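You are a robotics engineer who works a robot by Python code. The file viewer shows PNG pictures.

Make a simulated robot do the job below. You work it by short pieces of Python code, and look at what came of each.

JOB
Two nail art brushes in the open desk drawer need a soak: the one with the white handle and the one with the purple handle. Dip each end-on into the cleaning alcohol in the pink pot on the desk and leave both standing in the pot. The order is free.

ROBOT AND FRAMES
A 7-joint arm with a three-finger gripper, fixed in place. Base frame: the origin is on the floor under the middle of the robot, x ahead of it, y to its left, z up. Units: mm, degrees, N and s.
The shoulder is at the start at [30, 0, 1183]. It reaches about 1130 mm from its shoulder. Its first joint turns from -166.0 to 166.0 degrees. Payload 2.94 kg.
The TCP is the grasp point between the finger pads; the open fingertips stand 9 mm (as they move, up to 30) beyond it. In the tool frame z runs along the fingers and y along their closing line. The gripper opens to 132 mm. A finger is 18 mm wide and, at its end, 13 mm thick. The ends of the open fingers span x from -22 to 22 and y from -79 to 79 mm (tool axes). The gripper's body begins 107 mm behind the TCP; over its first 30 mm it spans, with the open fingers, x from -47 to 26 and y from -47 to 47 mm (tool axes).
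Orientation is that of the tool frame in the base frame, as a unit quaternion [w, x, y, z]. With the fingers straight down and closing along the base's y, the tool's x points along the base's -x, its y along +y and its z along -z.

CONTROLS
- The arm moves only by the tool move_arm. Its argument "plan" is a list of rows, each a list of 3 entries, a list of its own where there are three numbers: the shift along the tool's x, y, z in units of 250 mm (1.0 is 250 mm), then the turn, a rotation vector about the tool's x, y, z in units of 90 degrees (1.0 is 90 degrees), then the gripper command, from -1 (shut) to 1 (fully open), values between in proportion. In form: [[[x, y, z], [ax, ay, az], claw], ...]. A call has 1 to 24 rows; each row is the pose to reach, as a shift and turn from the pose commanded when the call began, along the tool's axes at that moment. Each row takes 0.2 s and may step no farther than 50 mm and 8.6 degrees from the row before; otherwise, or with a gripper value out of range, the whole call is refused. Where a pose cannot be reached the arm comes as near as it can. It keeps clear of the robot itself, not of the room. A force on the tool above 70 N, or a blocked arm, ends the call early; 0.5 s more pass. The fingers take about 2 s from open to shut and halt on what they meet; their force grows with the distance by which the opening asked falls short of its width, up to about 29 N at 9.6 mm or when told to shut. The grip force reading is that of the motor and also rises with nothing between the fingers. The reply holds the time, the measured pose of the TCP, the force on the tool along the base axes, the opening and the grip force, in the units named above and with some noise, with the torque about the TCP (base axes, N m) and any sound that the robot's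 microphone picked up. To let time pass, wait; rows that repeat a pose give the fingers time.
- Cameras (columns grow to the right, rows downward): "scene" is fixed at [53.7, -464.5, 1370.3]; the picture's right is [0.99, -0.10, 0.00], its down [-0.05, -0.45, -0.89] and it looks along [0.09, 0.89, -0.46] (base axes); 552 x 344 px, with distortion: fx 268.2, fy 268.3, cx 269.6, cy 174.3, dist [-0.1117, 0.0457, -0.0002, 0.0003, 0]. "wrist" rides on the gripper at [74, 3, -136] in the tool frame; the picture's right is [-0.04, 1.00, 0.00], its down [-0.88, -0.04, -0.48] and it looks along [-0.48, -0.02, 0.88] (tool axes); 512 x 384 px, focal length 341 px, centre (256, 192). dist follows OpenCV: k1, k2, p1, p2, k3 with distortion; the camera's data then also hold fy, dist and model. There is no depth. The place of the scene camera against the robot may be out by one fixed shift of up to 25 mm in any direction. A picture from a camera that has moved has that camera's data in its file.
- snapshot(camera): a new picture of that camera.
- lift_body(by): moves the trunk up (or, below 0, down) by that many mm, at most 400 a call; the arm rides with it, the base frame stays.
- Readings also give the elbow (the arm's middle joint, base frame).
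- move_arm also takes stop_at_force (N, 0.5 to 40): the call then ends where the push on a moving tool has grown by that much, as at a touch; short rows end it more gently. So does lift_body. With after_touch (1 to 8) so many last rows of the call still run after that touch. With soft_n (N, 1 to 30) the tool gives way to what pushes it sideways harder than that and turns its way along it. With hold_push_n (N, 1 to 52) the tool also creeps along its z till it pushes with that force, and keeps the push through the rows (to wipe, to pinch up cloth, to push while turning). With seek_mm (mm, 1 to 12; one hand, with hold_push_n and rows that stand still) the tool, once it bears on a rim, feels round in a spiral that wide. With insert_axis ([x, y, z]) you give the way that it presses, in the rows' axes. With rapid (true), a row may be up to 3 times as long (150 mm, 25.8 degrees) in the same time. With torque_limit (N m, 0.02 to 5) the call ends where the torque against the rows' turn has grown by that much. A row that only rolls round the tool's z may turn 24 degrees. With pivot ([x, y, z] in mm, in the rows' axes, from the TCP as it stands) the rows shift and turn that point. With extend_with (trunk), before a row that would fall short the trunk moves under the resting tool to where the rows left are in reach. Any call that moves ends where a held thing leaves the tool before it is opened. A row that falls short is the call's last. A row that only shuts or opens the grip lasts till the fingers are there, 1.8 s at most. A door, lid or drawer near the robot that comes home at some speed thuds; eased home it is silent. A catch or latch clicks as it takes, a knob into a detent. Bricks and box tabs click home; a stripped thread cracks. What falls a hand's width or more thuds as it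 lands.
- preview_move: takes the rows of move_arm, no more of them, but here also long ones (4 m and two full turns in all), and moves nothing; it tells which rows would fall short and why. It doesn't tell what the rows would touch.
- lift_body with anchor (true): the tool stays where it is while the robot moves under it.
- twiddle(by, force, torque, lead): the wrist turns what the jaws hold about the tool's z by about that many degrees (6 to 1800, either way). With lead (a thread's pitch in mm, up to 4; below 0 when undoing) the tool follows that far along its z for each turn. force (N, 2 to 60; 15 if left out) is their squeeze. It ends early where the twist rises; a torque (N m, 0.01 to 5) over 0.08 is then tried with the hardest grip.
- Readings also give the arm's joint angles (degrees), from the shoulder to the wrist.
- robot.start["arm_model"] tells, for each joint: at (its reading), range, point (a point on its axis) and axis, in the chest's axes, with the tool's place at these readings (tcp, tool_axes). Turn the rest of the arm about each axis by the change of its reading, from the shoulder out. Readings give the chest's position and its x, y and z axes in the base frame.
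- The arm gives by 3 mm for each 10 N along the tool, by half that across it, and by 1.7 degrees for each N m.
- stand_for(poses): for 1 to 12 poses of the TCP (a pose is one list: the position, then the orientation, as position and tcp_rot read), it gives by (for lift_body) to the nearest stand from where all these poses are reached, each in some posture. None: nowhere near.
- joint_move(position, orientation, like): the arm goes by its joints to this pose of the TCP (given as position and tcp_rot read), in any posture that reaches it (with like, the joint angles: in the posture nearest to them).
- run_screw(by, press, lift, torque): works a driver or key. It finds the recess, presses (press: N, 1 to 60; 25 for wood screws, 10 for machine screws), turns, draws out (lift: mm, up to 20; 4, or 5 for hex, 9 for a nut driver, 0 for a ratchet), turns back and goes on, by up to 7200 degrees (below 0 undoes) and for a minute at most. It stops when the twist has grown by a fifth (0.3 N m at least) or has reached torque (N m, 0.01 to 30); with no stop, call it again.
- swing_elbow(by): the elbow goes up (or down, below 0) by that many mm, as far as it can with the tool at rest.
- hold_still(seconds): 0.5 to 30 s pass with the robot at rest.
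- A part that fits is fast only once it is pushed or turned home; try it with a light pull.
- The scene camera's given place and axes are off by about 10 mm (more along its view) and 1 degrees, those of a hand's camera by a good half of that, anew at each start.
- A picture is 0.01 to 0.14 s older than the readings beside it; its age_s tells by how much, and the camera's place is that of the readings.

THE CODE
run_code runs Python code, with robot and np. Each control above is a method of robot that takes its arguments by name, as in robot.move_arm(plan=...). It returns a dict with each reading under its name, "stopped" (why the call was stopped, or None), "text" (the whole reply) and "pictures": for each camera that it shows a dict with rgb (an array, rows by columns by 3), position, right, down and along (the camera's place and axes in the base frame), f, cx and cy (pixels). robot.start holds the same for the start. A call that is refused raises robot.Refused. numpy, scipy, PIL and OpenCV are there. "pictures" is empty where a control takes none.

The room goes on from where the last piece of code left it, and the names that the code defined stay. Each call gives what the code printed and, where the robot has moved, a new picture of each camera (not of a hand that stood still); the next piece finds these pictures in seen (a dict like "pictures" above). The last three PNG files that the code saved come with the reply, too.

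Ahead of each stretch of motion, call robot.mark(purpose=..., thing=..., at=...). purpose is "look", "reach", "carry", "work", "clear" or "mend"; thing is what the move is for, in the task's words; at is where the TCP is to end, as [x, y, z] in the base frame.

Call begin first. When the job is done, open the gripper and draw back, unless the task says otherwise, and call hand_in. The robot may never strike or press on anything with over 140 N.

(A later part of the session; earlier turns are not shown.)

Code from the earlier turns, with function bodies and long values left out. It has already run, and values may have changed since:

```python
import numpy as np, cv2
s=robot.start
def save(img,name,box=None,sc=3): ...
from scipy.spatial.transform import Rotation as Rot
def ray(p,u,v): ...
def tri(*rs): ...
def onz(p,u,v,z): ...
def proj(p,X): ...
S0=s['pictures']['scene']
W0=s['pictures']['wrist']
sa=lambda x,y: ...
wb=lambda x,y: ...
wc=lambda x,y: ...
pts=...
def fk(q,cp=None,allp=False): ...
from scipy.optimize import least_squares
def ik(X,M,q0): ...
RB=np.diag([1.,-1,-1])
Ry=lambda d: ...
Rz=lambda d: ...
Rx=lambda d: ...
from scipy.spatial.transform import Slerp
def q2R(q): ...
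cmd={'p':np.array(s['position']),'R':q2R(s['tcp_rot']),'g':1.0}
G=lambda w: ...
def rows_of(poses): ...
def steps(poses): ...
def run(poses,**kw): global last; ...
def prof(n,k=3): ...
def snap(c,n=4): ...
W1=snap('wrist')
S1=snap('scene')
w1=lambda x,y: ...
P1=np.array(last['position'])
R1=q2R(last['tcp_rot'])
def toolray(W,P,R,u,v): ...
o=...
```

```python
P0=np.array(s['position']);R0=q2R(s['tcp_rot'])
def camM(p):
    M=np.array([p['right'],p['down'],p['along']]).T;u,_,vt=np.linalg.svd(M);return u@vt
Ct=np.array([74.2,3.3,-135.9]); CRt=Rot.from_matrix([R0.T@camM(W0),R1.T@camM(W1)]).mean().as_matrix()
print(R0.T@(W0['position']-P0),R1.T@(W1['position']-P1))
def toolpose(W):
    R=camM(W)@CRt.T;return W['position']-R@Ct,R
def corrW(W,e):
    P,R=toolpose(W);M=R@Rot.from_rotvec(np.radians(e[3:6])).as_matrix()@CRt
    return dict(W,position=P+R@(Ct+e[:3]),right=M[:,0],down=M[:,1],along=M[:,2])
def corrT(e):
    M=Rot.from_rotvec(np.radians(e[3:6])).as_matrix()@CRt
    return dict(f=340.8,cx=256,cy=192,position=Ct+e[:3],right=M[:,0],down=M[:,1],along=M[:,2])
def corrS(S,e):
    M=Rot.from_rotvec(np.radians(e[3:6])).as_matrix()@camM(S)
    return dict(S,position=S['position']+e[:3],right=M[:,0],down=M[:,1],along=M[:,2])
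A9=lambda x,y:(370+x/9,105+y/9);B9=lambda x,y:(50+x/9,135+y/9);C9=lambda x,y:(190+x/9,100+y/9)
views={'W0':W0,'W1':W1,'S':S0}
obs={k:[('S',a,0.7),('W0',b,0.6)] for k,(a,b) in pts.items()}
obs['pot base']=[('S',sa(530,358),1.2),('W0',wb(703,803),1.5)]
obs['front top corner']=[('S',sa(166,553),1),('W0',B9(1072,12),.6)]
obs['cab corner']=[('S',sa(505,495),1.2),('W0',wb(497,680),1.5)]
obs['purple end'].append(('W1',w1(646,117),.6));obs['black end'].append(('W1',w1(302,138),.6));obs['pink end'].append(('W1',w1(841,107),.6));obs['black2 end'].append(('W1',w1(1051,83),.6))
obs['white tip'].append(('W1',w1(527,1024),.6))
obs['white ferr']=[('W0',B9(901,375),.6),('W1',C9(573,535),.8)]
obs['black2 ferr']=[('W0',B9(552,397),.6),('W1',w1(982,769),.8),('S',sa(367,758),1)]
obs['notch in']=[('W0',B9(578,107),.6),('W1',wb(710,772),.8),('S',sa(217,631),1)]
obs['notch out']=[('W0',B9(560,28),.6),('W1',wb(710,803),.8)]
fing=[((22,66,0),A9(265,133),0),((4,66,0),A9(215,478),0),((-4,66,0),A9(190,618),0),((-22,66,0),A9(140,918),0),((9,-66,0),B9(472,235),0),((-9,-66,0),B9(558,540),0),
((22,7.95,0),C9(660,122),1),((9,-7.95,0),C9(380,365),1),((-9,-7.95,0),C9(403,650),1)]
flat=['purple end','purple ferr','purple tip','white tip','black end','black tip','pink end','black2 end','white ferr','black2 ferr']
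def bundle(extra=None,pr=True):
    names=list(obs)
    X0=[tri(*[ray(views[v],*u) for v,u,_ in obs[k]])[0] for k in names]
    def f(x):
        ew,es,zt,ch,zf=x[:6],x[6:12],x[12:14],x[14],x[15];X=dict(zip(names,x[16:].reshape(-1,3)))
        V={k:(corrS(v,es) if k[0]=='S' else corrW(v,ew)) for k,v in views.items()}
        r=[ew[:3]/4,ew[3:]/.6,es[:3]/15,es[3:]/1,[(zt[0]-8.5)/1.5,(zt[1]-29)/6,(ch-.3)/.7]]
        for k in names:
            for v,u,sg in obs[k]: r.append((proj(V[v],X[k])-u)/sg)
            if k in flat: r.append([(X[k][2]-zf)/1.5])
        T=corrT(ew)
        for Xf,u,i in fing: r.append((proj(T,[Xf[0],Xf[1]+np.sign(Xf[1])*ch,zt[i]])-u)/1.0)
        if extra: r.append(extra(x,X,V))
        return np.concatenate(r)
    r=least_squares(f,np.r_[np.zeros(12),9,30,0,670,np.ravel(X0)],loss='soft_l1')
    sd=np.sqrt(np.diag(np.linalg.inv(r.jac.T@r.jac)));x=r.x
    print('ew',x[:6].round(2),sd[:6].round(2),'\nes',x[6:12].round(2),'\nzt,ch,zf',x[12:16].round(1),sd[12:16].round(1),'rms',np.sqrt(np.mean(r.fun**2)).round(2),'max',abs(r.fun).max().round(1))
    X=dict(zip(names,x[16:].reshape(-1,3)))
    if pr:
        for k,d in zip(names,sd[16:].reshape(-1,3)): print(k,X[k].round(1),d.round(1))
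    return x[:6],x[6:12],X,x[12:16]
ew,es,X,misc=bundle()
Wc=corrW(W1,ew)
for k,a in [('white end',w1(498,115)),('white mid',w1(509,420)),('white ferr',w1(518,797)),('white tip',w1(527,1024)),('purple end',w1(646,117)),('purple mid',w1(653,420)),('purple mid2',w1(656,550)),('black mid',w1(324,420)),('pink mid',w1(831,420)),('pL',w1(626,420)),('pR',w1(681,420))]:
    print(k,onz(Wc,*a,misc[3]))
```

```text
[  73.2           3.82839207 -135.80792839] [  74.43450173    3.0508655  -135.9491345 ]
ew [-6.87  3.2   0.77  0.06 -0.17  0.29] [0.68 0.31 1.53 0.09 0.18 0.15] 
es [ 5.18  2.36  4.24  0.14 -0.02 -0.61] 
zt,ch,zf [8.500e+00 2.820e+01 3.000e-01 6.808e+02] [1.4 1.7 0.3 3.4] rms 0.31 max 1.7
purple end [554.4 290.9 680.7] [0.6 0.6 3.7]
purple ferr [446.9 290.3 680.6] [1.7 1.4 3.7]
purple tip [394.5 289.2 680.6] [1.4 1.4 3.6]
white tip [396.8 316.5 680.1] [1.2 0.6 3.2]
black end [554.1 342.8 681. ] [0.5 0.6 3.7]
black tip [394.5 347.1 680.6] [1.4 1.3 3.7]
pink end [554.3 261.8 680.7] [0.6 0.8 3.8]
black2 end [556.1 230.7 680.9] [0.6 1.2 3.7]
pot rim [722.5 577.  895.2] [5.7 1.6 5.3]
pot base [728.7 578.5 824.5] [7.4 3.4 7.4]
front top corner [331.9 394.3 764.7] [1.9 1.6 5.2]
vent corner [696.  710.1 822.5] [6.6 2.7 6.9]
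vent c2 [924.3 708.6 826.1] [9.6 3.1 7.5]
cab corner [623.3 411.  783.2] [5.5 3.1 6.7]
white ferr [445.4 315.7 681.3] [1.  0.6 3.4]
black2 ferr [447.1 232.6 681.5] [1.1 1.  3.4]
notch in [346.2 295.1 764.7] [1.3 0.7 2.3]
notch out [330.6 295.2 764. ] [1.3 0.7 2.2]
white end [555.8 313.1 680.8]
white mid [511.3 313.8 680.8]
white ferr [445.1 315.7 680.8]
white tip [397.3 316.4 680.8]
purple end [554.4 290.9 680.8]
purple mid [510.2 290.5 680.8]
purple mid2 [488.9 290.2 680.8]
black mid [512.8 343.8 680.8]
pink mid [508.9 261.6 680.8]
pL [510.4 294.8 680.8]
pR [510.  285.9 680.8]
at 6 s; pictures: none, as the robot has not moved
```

```python
def line(p1,R1_,g,n,k=2,p0=None,Ra=None):
    p0=cmd['p'] if p0 is None else p0;Ra=cmd['R'] if Ra is None else Ra
    sl=Slerp([0,1],Rot.from_matrix([Ra,R1_]))
    return [(p0+(np.array(p1)-p0)*t,sl(min(t,1)).as_matrix(),g) for t in prof(n,k)]
Pm,Rm=toolpose(W1);print(Pm)
off=cmd['p']-Pm
RG=Rz(-0.8)@RB
robot.mark(purpose='reach',thing='nail art brush with the white handle',at=[512,316,707])
r=run(line(np.array([512,316.2,730])+off,RG,G(16),7))
W2=snap('wrist',6);S2=snap('scene')
print(toolpose(W2)[0])
save(W2['rgb'],'a.png',(130,0,370,270),4.5)
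save(S2['rgb'],'b.png',(300,150,440,300),7)
```

```text
[499.0523792  314.40456558 830.69550393]
t: 8.4
position: [512.9, 319.0, 730.3]
tcp_rot: [0.0, 1.0, -0.008, -0.002]
wrist_force: [0.2, -0.2, 0.5]
wrist_torque: [-0.02, 0.02, -0.02]
gripper_width: 15.9
grasp_force: 0.0
joint angles: [-33.3, 38.2, 40.4, 77.2, 0.3, 24.1, -146.1]
elbow: [337.0, 197.9, 1364.3]
joints allow a turn about the tool's z of: [310.0, -20.0]
trunk travel left (down, up): [-247.0, 293.0]
chest position: [6.2, 4.8, 1181.8]
chest axes: [[1.0, 0.0, -0.0048], [0.0, 1.0, -0.0038], [0.0048, 0.0038, 1.0]]
[511.5523742  318.11725535 730.58741473]
at 8 s; pictures: scene, wrist, a.png, b.png
```

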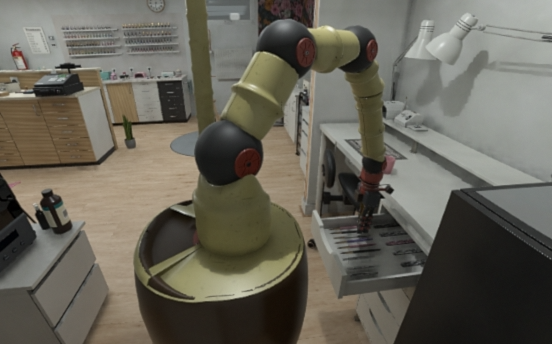

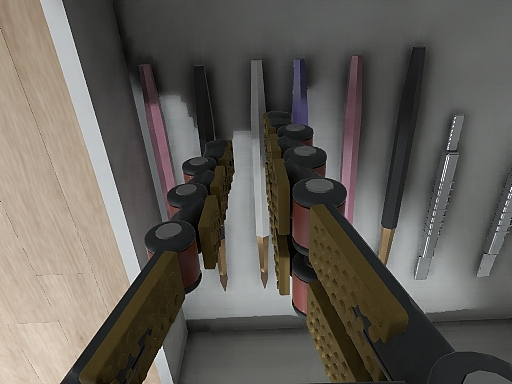

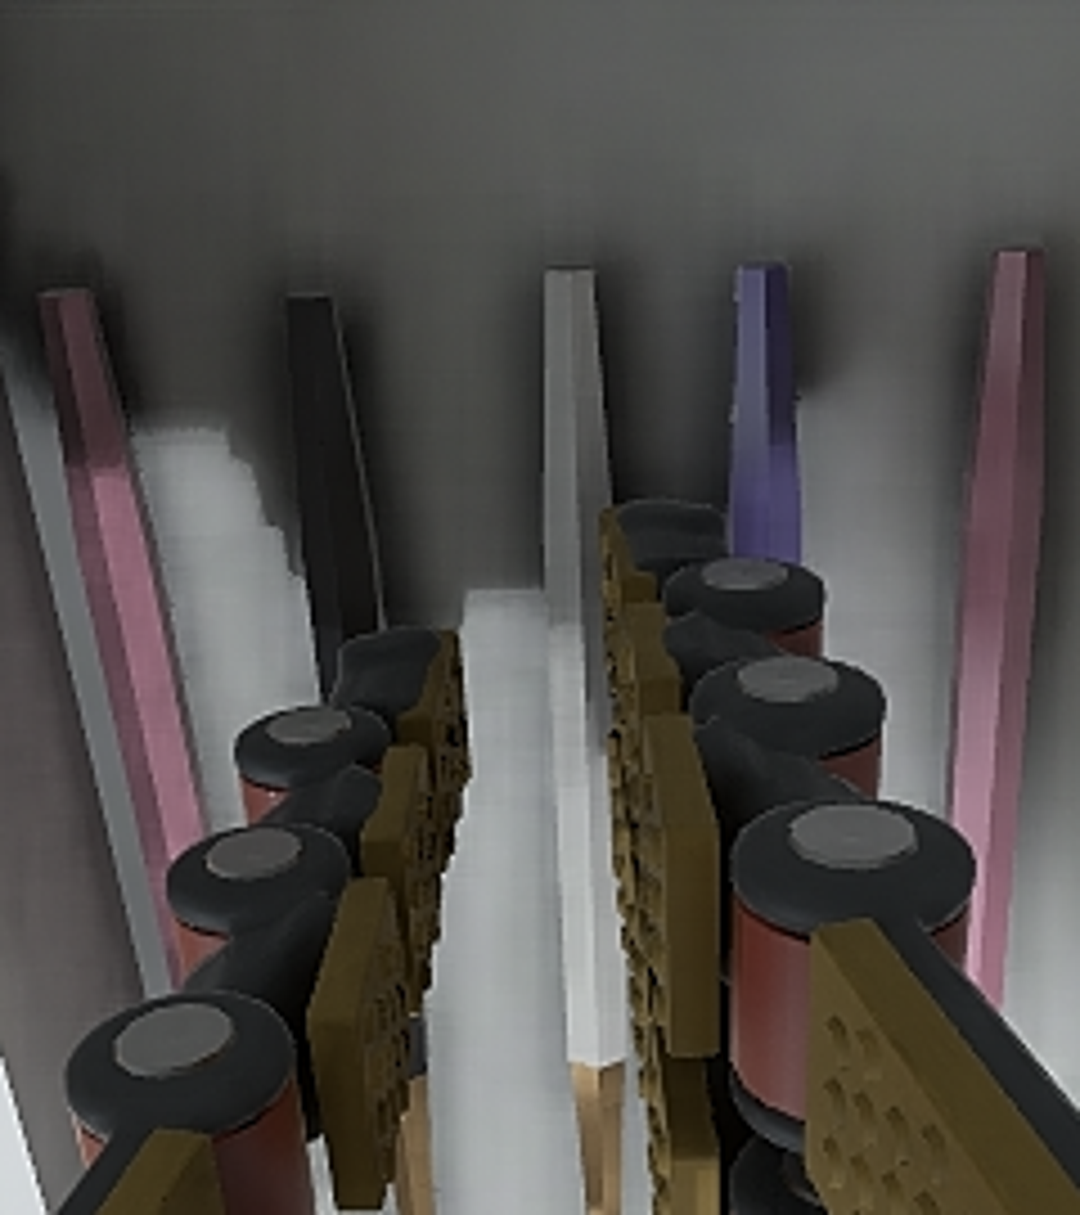

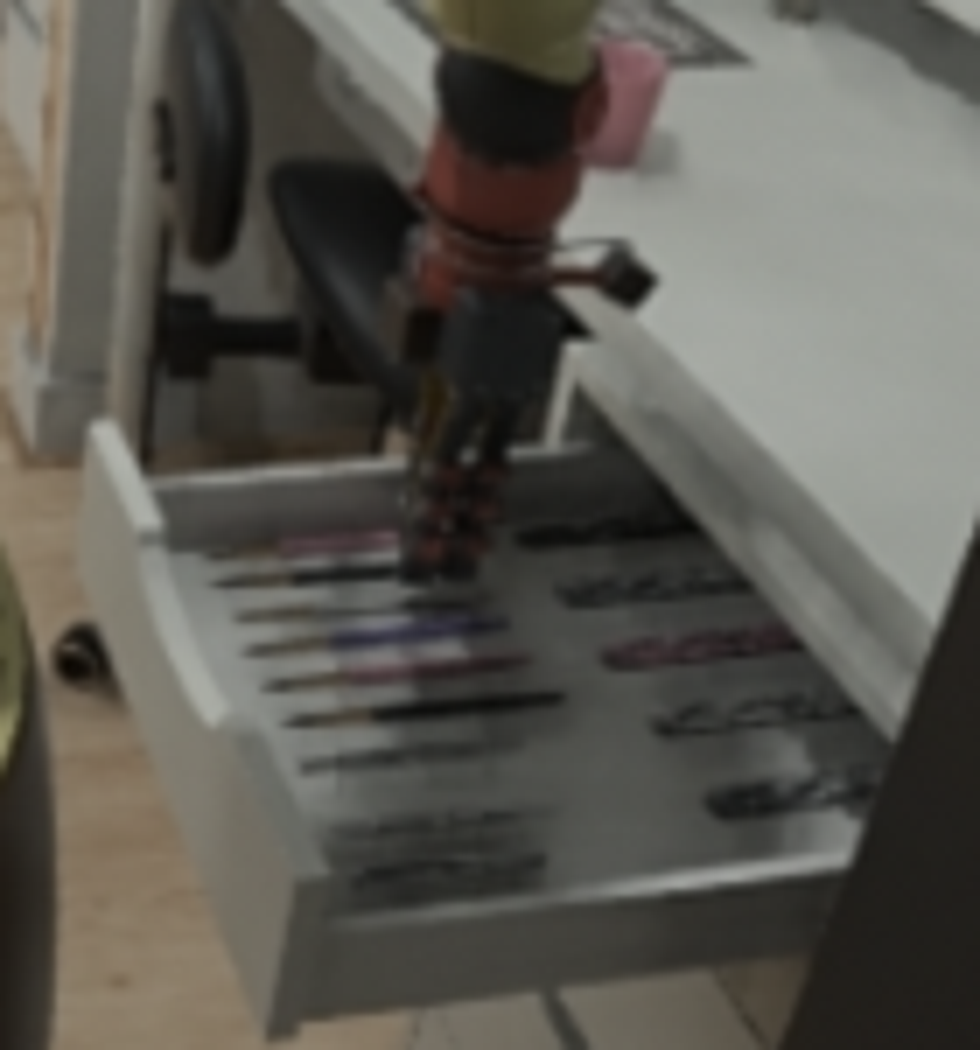

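```python
w2=lambda x,y:(130+x/4.5,y/4.5)
views['W2']=W2
obs['purple end'].append(('W2',w2(761,264),.8));obs['black end'].append(('W2',w2(310,296),.8));obs['pink end'].append(('W2',w2(1018,250),.8))
obs['white end']=[('W1',w1(498,115),.6),('W2',w2(570,268),.8)];flat.append('white end')
obs['white ferr'].append(('W2',w2(598,1064),1));obs['white tip'].append(('W2',(265.3,289.5),1.2))
ew,es,X,misc=bundle()
Wc=corrW(W2,ew);Pm,Rm=toolpose(W2)
print(Pm,Rot.from_matrix(Rm@RB.T).as_rotvec(degrees=True))
for k,a in [('white end',w2(570,268)),('white L',w2(544,500)),('white R',w2(612,500)),('white L2',w2(553,780)),('white ferr',w2(598,1064)),('purple L',w2(728,540)),('purple R',w2(802,540)),('black R',w2(384,620))]:
    Y=onz(Wc,*a,misc[3]);print(k,Y,(Rm.T@(Y-Pm)).round(1))
for i in range(3): print(robot.snapshot(camera='wrist')['pictures']['wrist']['position'])
print(cmd)
```

```text
ew [-6.34  3.14  0.82 -0.04 -0.32  0.51] [0.57 0.3  1.53 0.1  0.1  0.17] 
es [ 2.65  2.12  4.    0.24 -0.01 -0.78] 
zt,ch,zf [8.400e+00 2.850e+01 3.000e-01 6.818e+02] [1.4 1.7 0.3 2. ] rms 0.46 max 1.7
purple end [554.2 290.3 681.7] [0.4 0.6 2.2]
purple ferr [446.7 290.5 681.5] [1.7 1.4 2.4]
purple tip [394.4 289.7 681.5] [1.4 1.4 2.4]
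white tip [396.8 316.5 681.1] [0.9 0.6 2. ]
black end [554.1 341.8 681.7] [0.5 0.7 2.2]
black tip [394.6 347.4 681.5] [1.4 1.3 2.4]
pink end [553.9 261.4 681.9] [0.5 0.6 2.2]
black2 end [555.6 230.5 681.9] [0.6 0.8 2.3]
pot rim [723.1 575.5 896.9] [5.7 1.6 4.6]
pot base [729.3 577.  826.2] [7.4 3.4 6.7]
front top corner [332.  394.7 765.6] [1.8 1.6 4.7]
vent corner [697.  708.7 824.5] [6.6 2.5 6.2]
vent c2 [925.2 706.3 828.6] [9.7 3.  6.6]
cab corner [623.4 410.1 784.5] [5.5 3.1 6.1]
white ferr [445.4 315.2 682.3] [0.8 0.7 2. ]
black2 ferr [446.8 232.8 682.4] [0.9 0.8 2.2]
notch in [346.  295.6 765.2] [1.1 0.7 1.9]
notch out [330.4 295.7 764.5] [1.1 0.7 1.9]
white end [555.4 311.9 682. ] [0.5 0.7 2.4]
[511.5523742  318.11725535 730.58741473] [ 0.01023548  0.2973182  -0.84031805]
white end [555.2 311.4 681.8] [44.   6.1 48.6]
white L [529.1 316.3 681.8] [17.8  1.6 48.7]
white R [528.6 308.1 681.8] [17.4  9.8 48.7]
white L2 [491.6 317.8 681.8] [-19.7   0.6  48.9]
white ferr [444.9 314.4 681.8] [-66.3   4.7  49.1]
purple L [522.7 294.1 681.8] [11.8 23.9 48.7]
purple R [522.1 285.1 681.8] [11.3 32.9 48.7]
black R [515.3 337.4 681.8] [  3.7 -19.3  48.8]
[586.4 313.7 866.1]
[586.4 313.7 866.1]
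[586.4 313.7 866.1]
{'p': array([514.9476208 , 317.79543442, 729.30449607]), 'R': array([[ 0.99990252, -0.01396218,  0.        ],
       [-0.01396218, -0.99990252, -0.        ],
       [ 0.        ,  0.        , -1.        ]]), 'g': -0.7575757575757576}
at 8 s; pictures: none, as the robot has not moved
```

```python
def rel(d,R=None,g=None): return (cmd['p']+cmd['R']@np.array(d,float),cmd['R'] if R is None else R,cmd['g'] if g is None else g)
poses=[rel([0,y,z]) for y,z in [(1.4,4),(2.6,8.5),(2.6,13),(2.6,16.5),(2.6,19),(2.6,21),(2.6,22.3),(2.6,23.5),(2.6,24.7),(2.6,25.9),(2.6,27.1),(2.6,28.3),(2.6,29.5)]]
cmd_before=dict(cmd)
r=run(poses,stop_at_force=3)
print(r['stopped'])
W3=snap('wrist',3);S3=snap('scene')
print(toolpose(W3)[0])
save(W3['rgb'],'a.png',(130,40,370,340),4)
save(S3['rgb'],'b.png',(300,150,440,300),7)
```

```text
t: 11.8
position: [513.1, 314.4, 702.1]
tcp_rot: [0.0, 1.0, -0.008, -0.002]
wrist_force: [0.1, 0.2, -0.1]
wrist_torque: [0.02, -0.01, -0.03]
gripper_width: 15.9
grasp_force: 0.1
joint angles: [-32.9, 41.2, 40.9, 75.3, 0.3, 22.3, -146.5]
elbow: [343.6, 203.5, 1344.0]
joints allow a turn about the tool's z of: [310.0, -20.0]
trunk travel left (down, up): [-247.0, 293.0]
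chest position: [6.2, 4.8, 1181.8]
chest axes: [[1.0, 0.0, -0.0049], [0.0, 1.0, -0.0037], [0.0049, 0.0037, 1.0]]
stopped in row 13: the force on the tool changed by as much as was asked; the commanded pose now lies on the row's line, as far along as the tool got
stopped in row 13: the force on the tool changed by as much as was asked; the commanded pose now lies on the row's line, as far along as the tool got
[512.84344423 313.90872119 702.03687615]
at 12 s; pictures: scene, wrist, a.png, b.png
```

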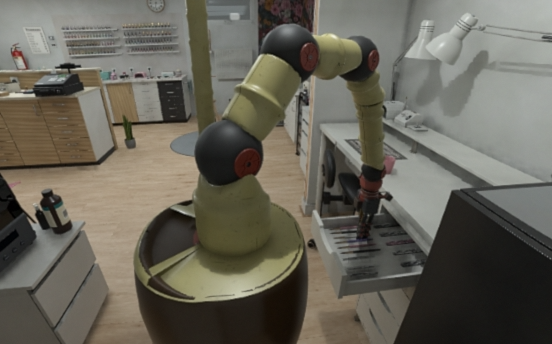

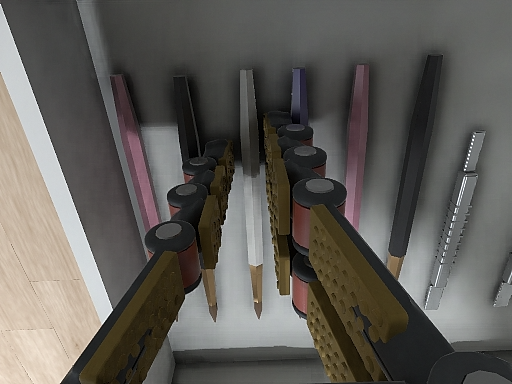

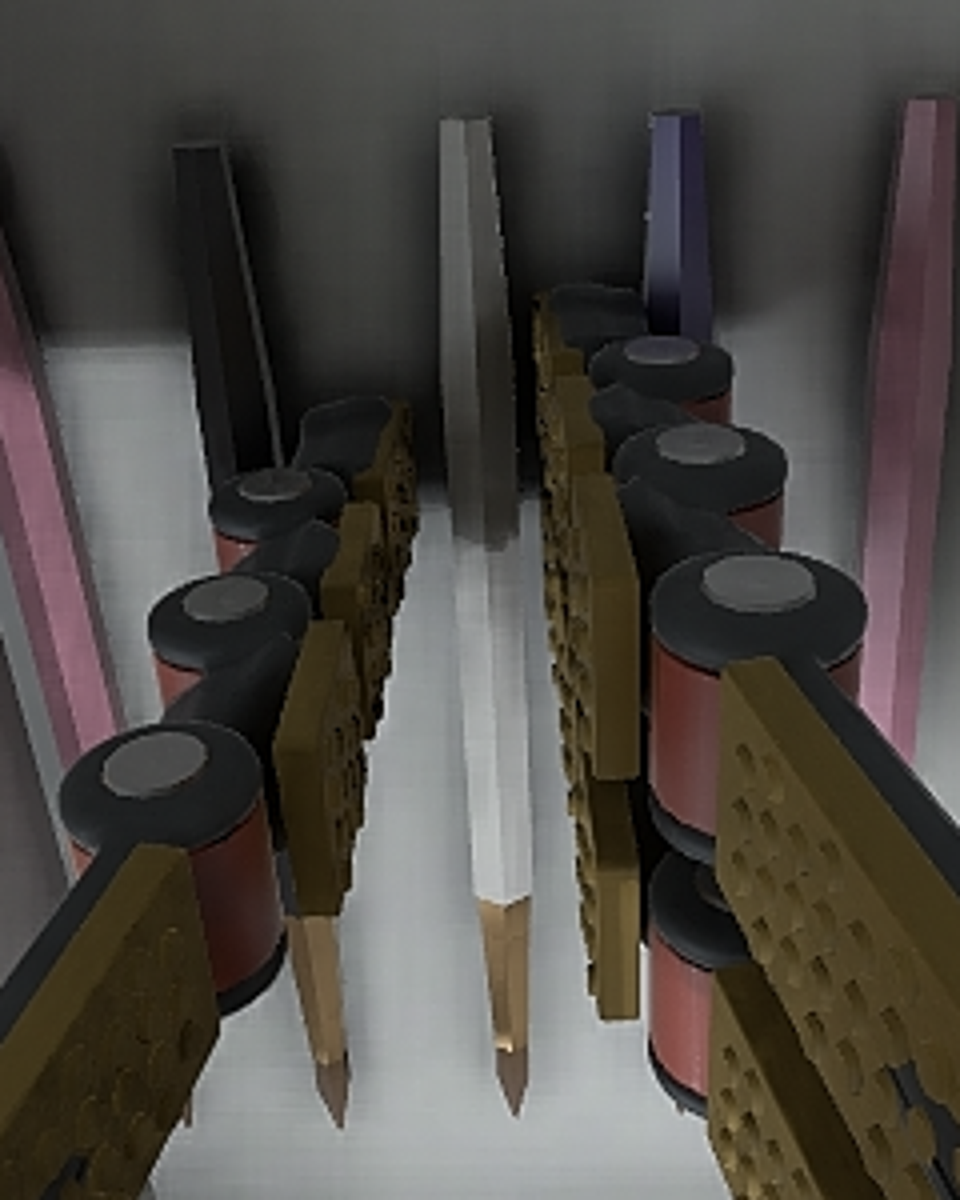

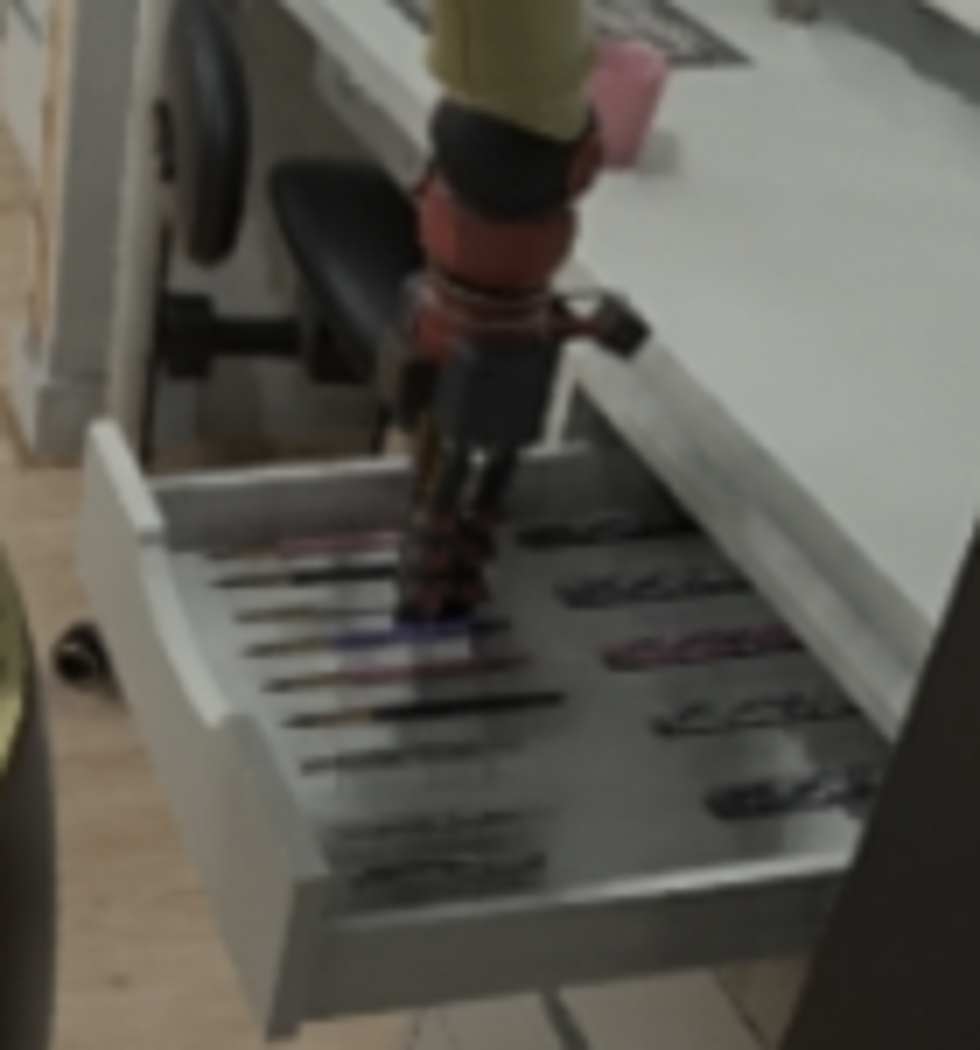

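```python
r=run([rel([0,0,0],g=-1)]*2)
W4=snap('wrist',3)
save(W4['rgb'],'a.png',(130,40,370,340),4)
```

```text
t: 12.9
position: [513.8, 313.6, 703.4]
tcp_rot: [0.001, 1.0, -0.008, -0.002]
wrist_force: [-0.5, 0.1, 0.4]
mean force: [-0.05, 0.04, 0.21]
wrist_torque: [0.01, 0.02, -0.01]
gripper_width: 8.6
grasp_force: 28.4
joint angles: [-33.0, 41.4, 40.8, 75.2, 0.2, 22.5, -146.4]
elbow: [345.4, 203.9, 1342.2]
joints allow a turn about the tool's z of: [310.0, -20.0]
trunk travel left (down, up): [-247.0, 293.0]
chest position: [6.3, 4.8, 1181.8]
chest axes: [[1.0, 0.0, -0.0049], [0.0, 1.0, -0.0038], [0.0049, 0.0038, 1.0]]
at 13 s; pictures: scene, wrist, a.png
```

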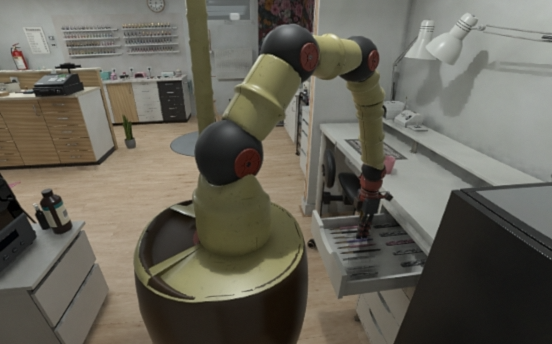

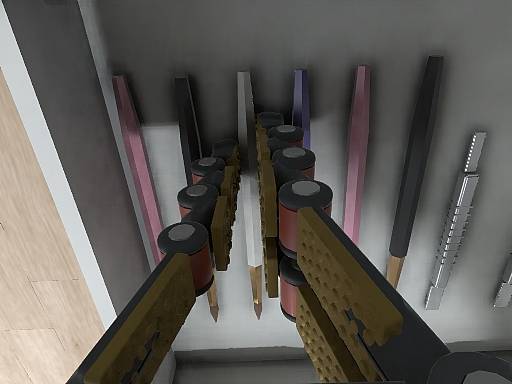

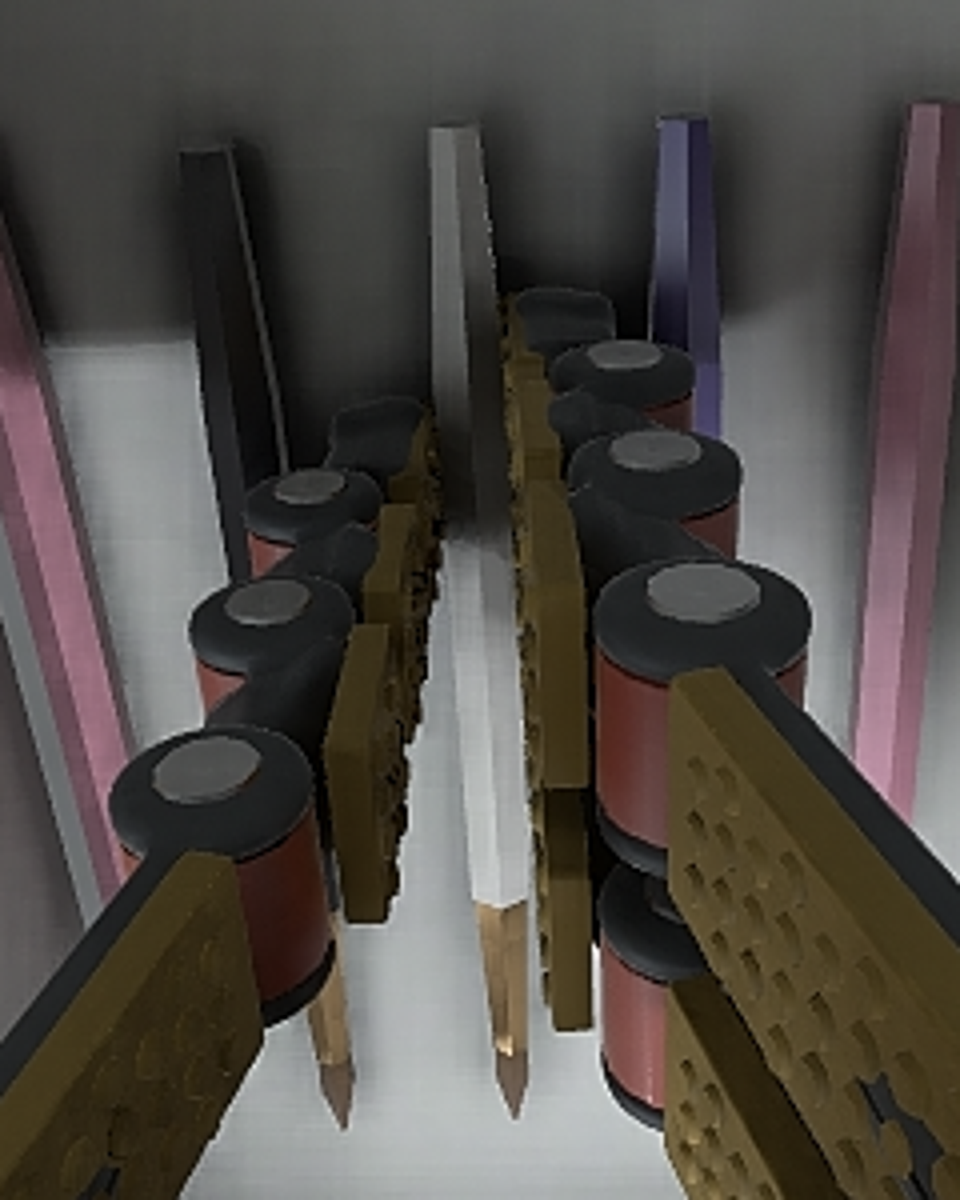

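```python
T=corrT(ew)
w4=lambda x,y:(130+x/4,40+y/4)
for k,a in [('tip',w4(516,1120)),('end',w4(455,128)),('ferr',w4(500,906))]: print(k,onz(T,*a,23))
TIP=np.array([-117.,1,23])
def Rlean(lean,az,head=0):
    l,a,h=np.radians([lean,az,head])
    u=np.array([np.sin(l)*np.cos(a),np.sin(l)*np.sin(a),np.cos(l)]);hh=np.array([np.cos(h),np.sin(h),0])
    z=hh-(hh@u)*u;z/=np.linalg.norm(z);return np.array([u,np.cross(z,u),z]).T
def bez(C,ts):
    C=np.array(C,float);n=len(C)-1
    from math import comb
    u=np.linspace(0,1,1000);B=sum(comb(n,i)*(u**i*(1-u)**(n-i))[:,None]*C[i] for i in range(n+1))
    L=np.r_[0,np.cumsum(np.linalg.norm(np.diff(B,axis=0),axis=1))]
    return np.array([np.interp(np.array(ts)*L[-1],L,B[:,j]) for j in range(3)]).T
def carry(tip,RH):
    pH=np.array(tip)-RH@TIP;p0=cmd['p']
    P=bez([p0,p0+[0,0,160],p0+[0,0,260],pH+[-70,-70,70],pH],prof(24,4))
    tr=np.r_[np.zeros(5),prof(19,3)];sl=Slerp([0,1],Rot.from_matrix([cmd['R'],RH]))
    return [(p,sl(min(t,1)).as_matrix(),-1) for p,t in zip(P,tr)]
poses=carry([719,572,928],Rlean(12,45))
for p,R,g in poses: print(p.round(),(p+R@TIP).round(),(p+R@Ct).round())
print(steps(poses));print(robot.preview_move(plan=rows_of(poses))['text'])
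```

```text
tip [-115.3   -0.5   23. ]
end [42.5  0.1 23. ]
ferr [-69.2  -0.7  23. ]
[513. 314. 708.] [396. 315. 685.] [588. 310. 843.]
[513. 314. 719.] [396. 315. 697.] [588. 310. 855.]
[513. 315. 737.] [396. 315. 714.] [588. 310. 872.]
[514. 315. 759.] [396. 316. 737.] [588. 311. 895.]
[515. 317. 788.] [397. 318. 766.] [589. 312. 924.]
[517. 320. 817.] [400. 320. 791.] [588. 316. 954.]
[520. 325. 845.] [405. 325. 814.] [585. 322. 985.]
[525. 333. 872.] [412. 332. 834.] [ 581.  331. 1016.]
[531. 343. 898.] [422. 341. 850.] [ 574.  342. 1047.]
[539. 355. 922.] [435. 352. 865.] [ 569.  356. 1075.]
[549. 369. 945.] [450. 365. 879.] [ 565.  372. 1100.]
[559. 385. 967.] [467. 379. 892.] [ 562.  389. 1122.]
[571. 403. 986.] [486. 395. 903.] [ 560.  408. 1141.]
[ 584.  421. 1004.] [506. 413. 914.] [ 559.  428. 1156.]
[ 598.  441. 1020.] [528. 431. 923.] [ 559.  448. 1169.]
[ 612.  462. 1033.] [551. 450. 931.] [ 560.  470. 1179.]
[ 627.  483. 1045.] [576. 471. 938.] [ 562.  492. 1185.]
[ 643.  505. 1054.] [602. 491. 943.] [ 566.  515. 1188.]
[ 660.  527. 1060.] [629. 512. 946.] [ 571.  538. 1186.]
[ 678.  550. 1062.] [657. 534. 945.] [ 578.  560. 1180.]
[ 692.  567. 1059.] [682. 550. 942.] [ 582.  578. 1168.]
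[ 703.  580. 1054.] [701. 562. 936.] [ 586.  590. 1155.]
[ 710.  587. 1049.] [713. 569. 931.] [ 589.  598. 1144.]
[ 713.  591. 1046.] [719. 572. 928.] [ 590.  601. 1138.]
(np.float64(28.7), np.float64(5.14))
every row is in reach
at 13 s; pictures: scene, wrist
```

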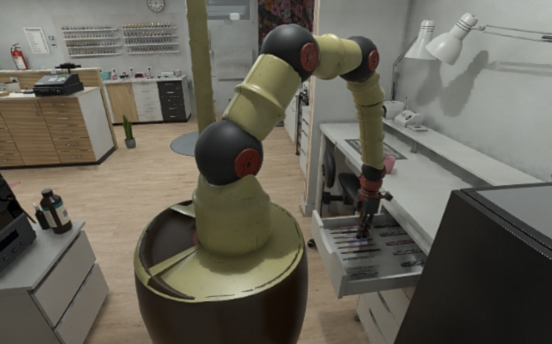

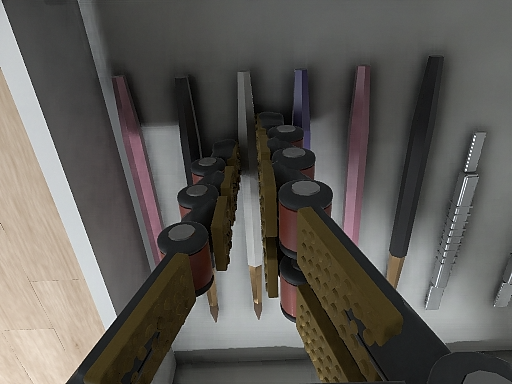

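```python
robot.mark(purpose='carry',thing='nail art brush with the white handle',at=[728,602,940])
r=run(poses)
W5=snap('wrist',4);S5=snap('scene',6)
save(W5['rgb'],'a.png',(130,40,390,384),3.5)
save(S5['rgb'],'b.png',(300,70,440,190),8)
```

```text
t: 18.2
position: [712.4, 591.9, 1046.5]
tcp_rot: [0.057, 0.754, 0.049, 0.652]
wrist_force: [-0.3, 0.8, -0.7]
wrist_torque: [0.0, -0.02, -0.03]
gripper_width: 8.6
grasp_force: 28.7
joint angles: [-55.0, 41.0, 47.8, 39.4, -105.8, 58.7, -58.2]
elbow: [245.7, 303.0, 1315.7]
joints allow a turn about the tool's z of: [240.0, -120.0]
trunk travel left (down, up): [-247.0, 293.0]
chest position: [4.7, 6.7, 1182.7]
chest axes: [[1.0, 0.0, -0.0042], [0.0, 1.0, -0.0055], [0.0042, 0.0055, 1.0]]
at 18 s; pictures: scene, wrist, a.png, b.png
```

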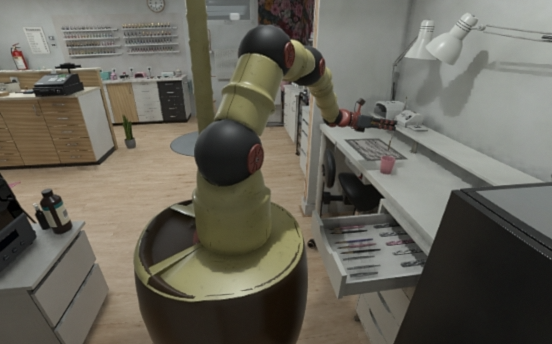

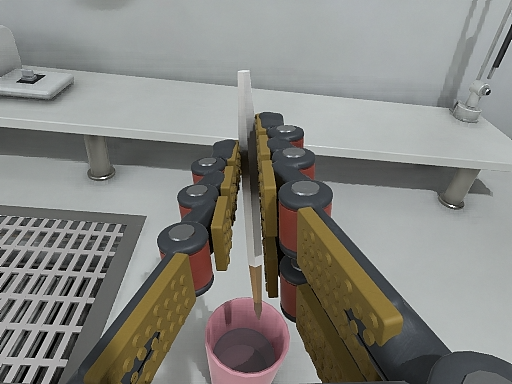

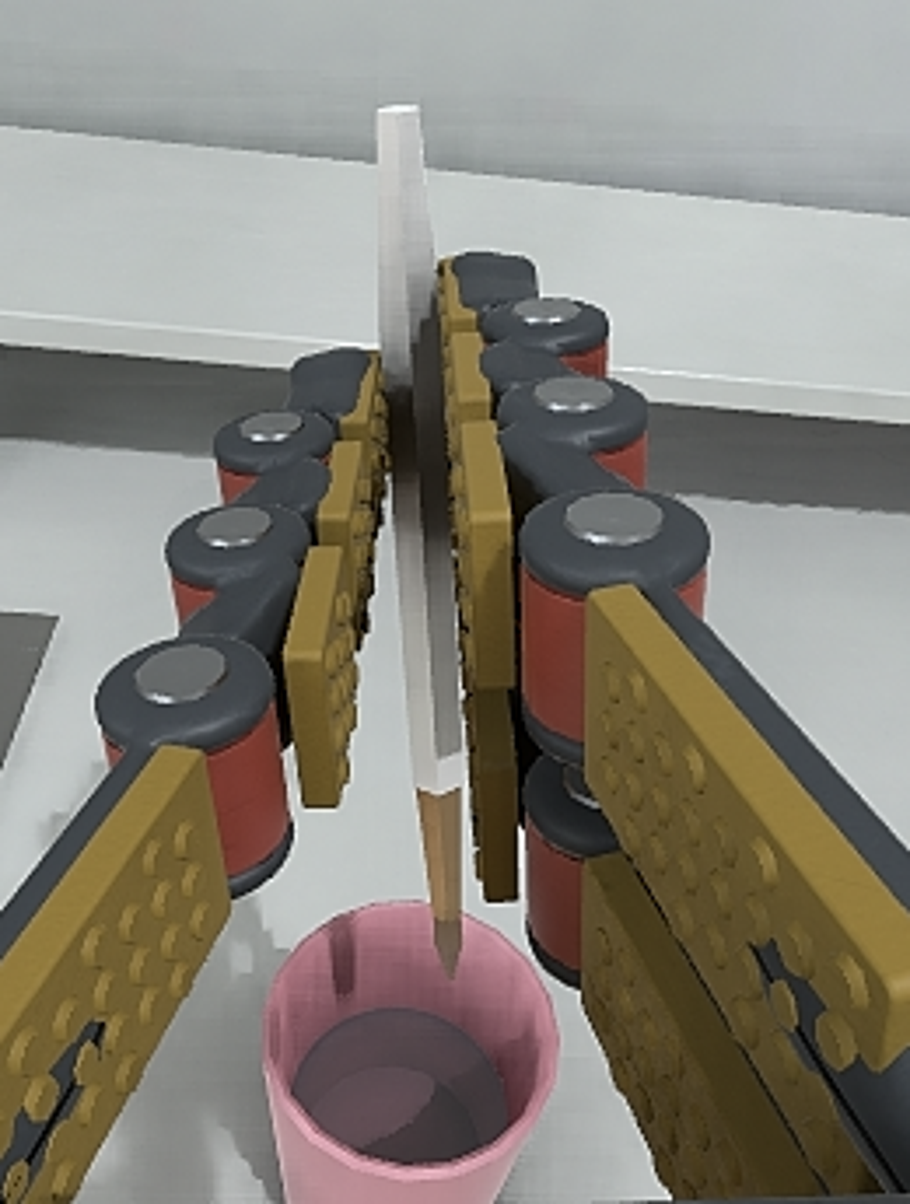

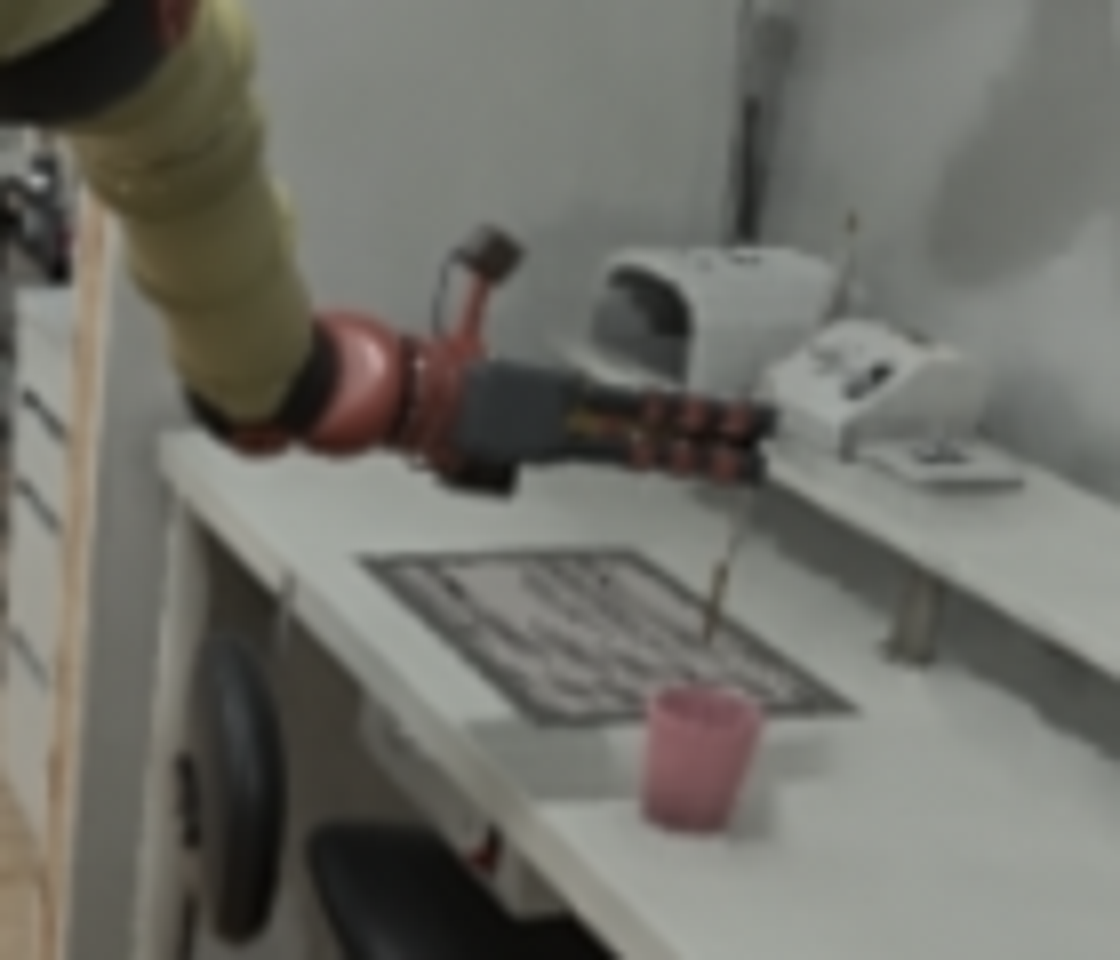

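```python
save(W5['rgb'],'a.png',(195,284,305,384),10)
save(W0['rgb'],'b.png',(255,300,315,370),14)
save(S5['rgb'],'c.png',(370,135,405,180),22)
```

```text
at 18 s; pictures: a.png, b.png, c.png
```

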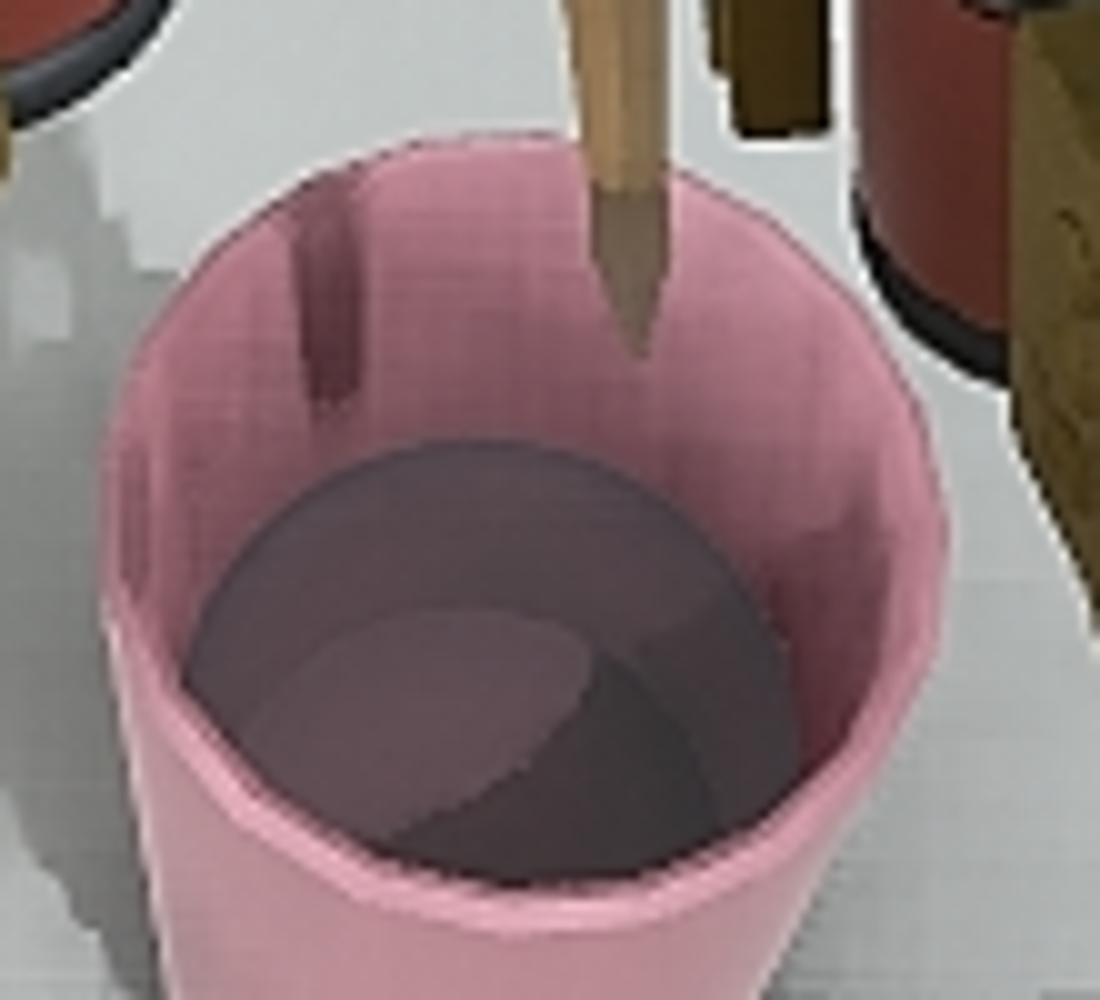

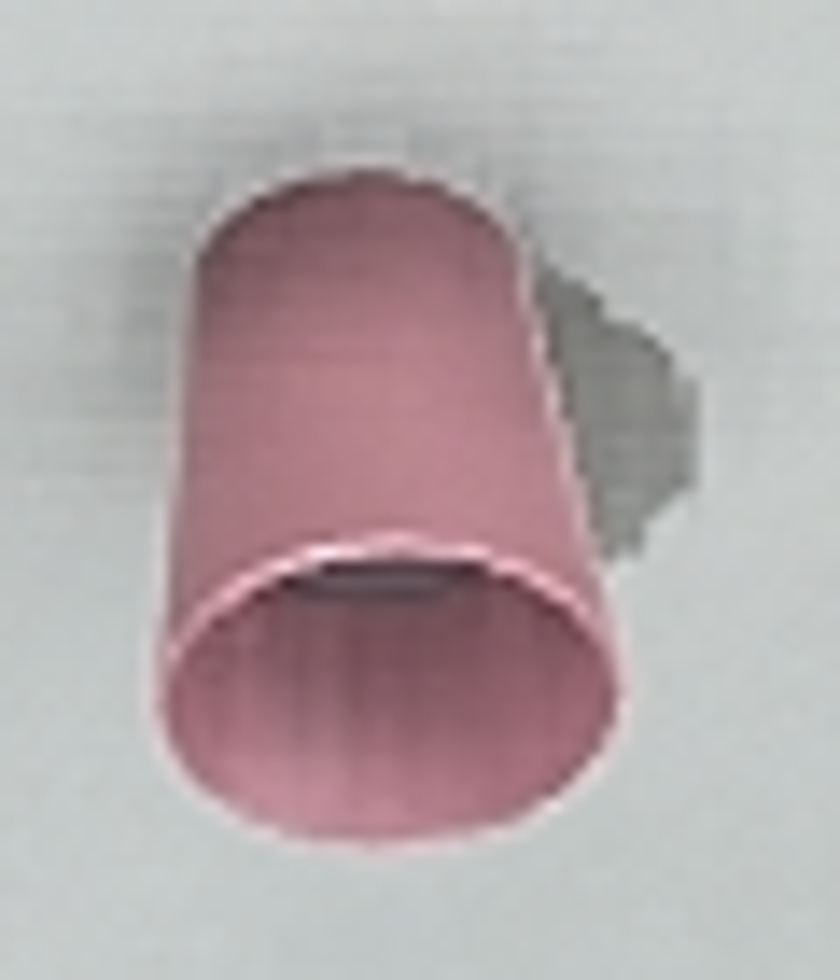

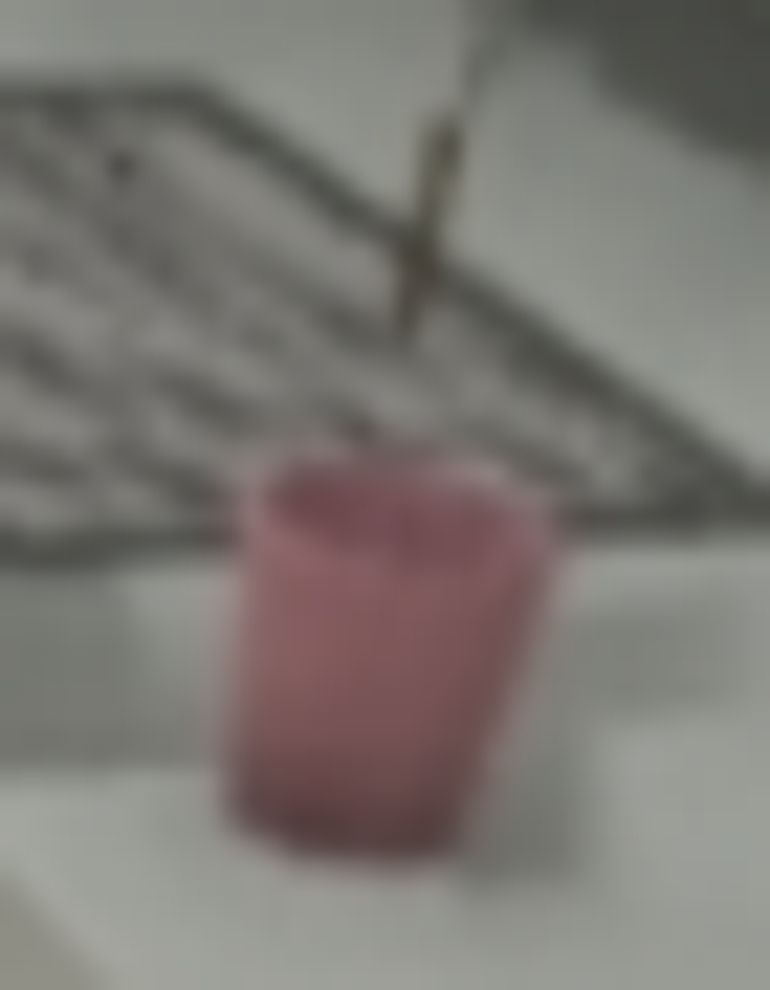

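```python
a10=lambda x,y:(195+x/10,284+y/10);b14=lambda x,y:(255+x/14,300+y/14);c22=lambda x,y:(370+x/22,135+y/22)
def circ(W,us,z):
    Q=np.array([onz(W,*u,z)[:2] for u in us]);A=np.c_[2*Q,np.ones(len(Q))];c=np.linalg.lstsq(A,(Q**2).sum(1),rcond=None)[0]
    return c[:2].round(1),round(float(np.sqrt(c[2]+c[0]**2+c[1]**2)),1)
V5=corrW(W5,ew);V0=corrW(W0,ew);VS=corrS(S5,es)
rim5=[a10(*u) for u in [(500,130),(330,165),(180,275),(102,470),(115,640),(230,815),(370,900),(540,935),(720,890),(870,765),(950,550),(900,380),(760,215)]]
rim0=[b14(*u) for u in [(158,700),(200,790),(380,846),(560,795),(622,690),(550,585),(395,540),(230,592)]]
for z in (885,890,895,900,905): print(z,circ(V5,rim5,z),circ(V0,rim0,z),onz(VS,*c22(402,512),z))
base0=[b14(*u) for u in [(197,260),(260,197),(360,172),(460,192),(520,250)]]
for z in (810,815,820,825): print('base',z,circ(V0,base0,z),onz(V0,*b14(360,172),z),onz(VS,*c22(345,815),z))
liq=[a10(*u) for u in [(182,680),(250,540),(350,465),(480,437),(620,470),(740,570),(800,740)]]
for z in (840,845,850,855): print('liq',z,circ(V5,liq,z))
flo=[a10(*u) for u in [(240,740),(320,650),(460,605),(600,648),(690,745),(720,835)]]
for z in (815,820,825,830): print('floor',z,circ(V5,flo,z))
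print('vent',tri(ray(V5,130+57/3.5,40+616/3.5),ray(V0,*wb(843,944)),ray(VS,*sa(638,295))))
Pm,Rm=toolpose(W5)
t,e=tri(ray(V5,*a10(641,360)),ray(VS,*c22(400,355)));print('tip',t,e,Rm.T@(t-Pm),Pm+Rm@[-115.3,-.5,23])
```

```text
885 (array([735.2, 578.9]), 33.2) (array([742.2, 576.1]), 32.7) [740.7 598.6 885. ]
890 (array([732.3, 579.3]), 32.5) (array([735.4, 575.8]), 32.4) [733.7 587.7 890. ]
895 (array([729.3, 579.7]), 31.9) (array([728.6, 575.5]), 32.0) [726.7 576.9 895. ]
900 (array([726.4, 580.1]), 31.2) (array([721.9, 575.3]), 31.6) [719.7 566.  900. ]
905 (array([723.4, 580.4]), 30.5) (array([715.1, 575. ]), 31.3) [712.7 555.2 905. ]
base 810 (array([746.9, 576.6]), 26.3) [720.6 577.2 810. ] [745.7 603.9 810. ]
base 815 (array([741. , 576.4]), 26.0) [715.1 577.  815. ] [739.6 594.4 815. ]
base 820 (array([735.2, 576.2]), 25.8) [709.5 576.7 820. ] [733.5 585.  820. ]
base 825 (array([729.4, 575.9]), 25.5) [703.9 576.5 825. ] [727.4 575.5 825. ]
liq 840 (array([740., 578.]), 27.3)
liq 845 (array([737.4, 578.3]), 26.8)
liq 850 (array([734.8, 578.7]), 26.3)
liq 855 (array([732.2, 579. ]), 25.9)
floor 815 (array([740.9, 578.2]), 23.6)
floor 820 (array([738.5, 578.5]), 23.2)
floor 825 (array([736.1, 578.8]), 22.9)
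floor 830 (array([733.7, 579.1]), 22.5)
vent (array([926.3, 708. , 826.8]), [1.5, 1.9, 1.8])
tip [717.5 574.8 931.5] [0.0, 0.0] [-114.1213279    -0.38242614   21.98409419] [718.33376558 574.72336882 930.18314056]
at 18 s; pictures: none, as the robot has not moved
```

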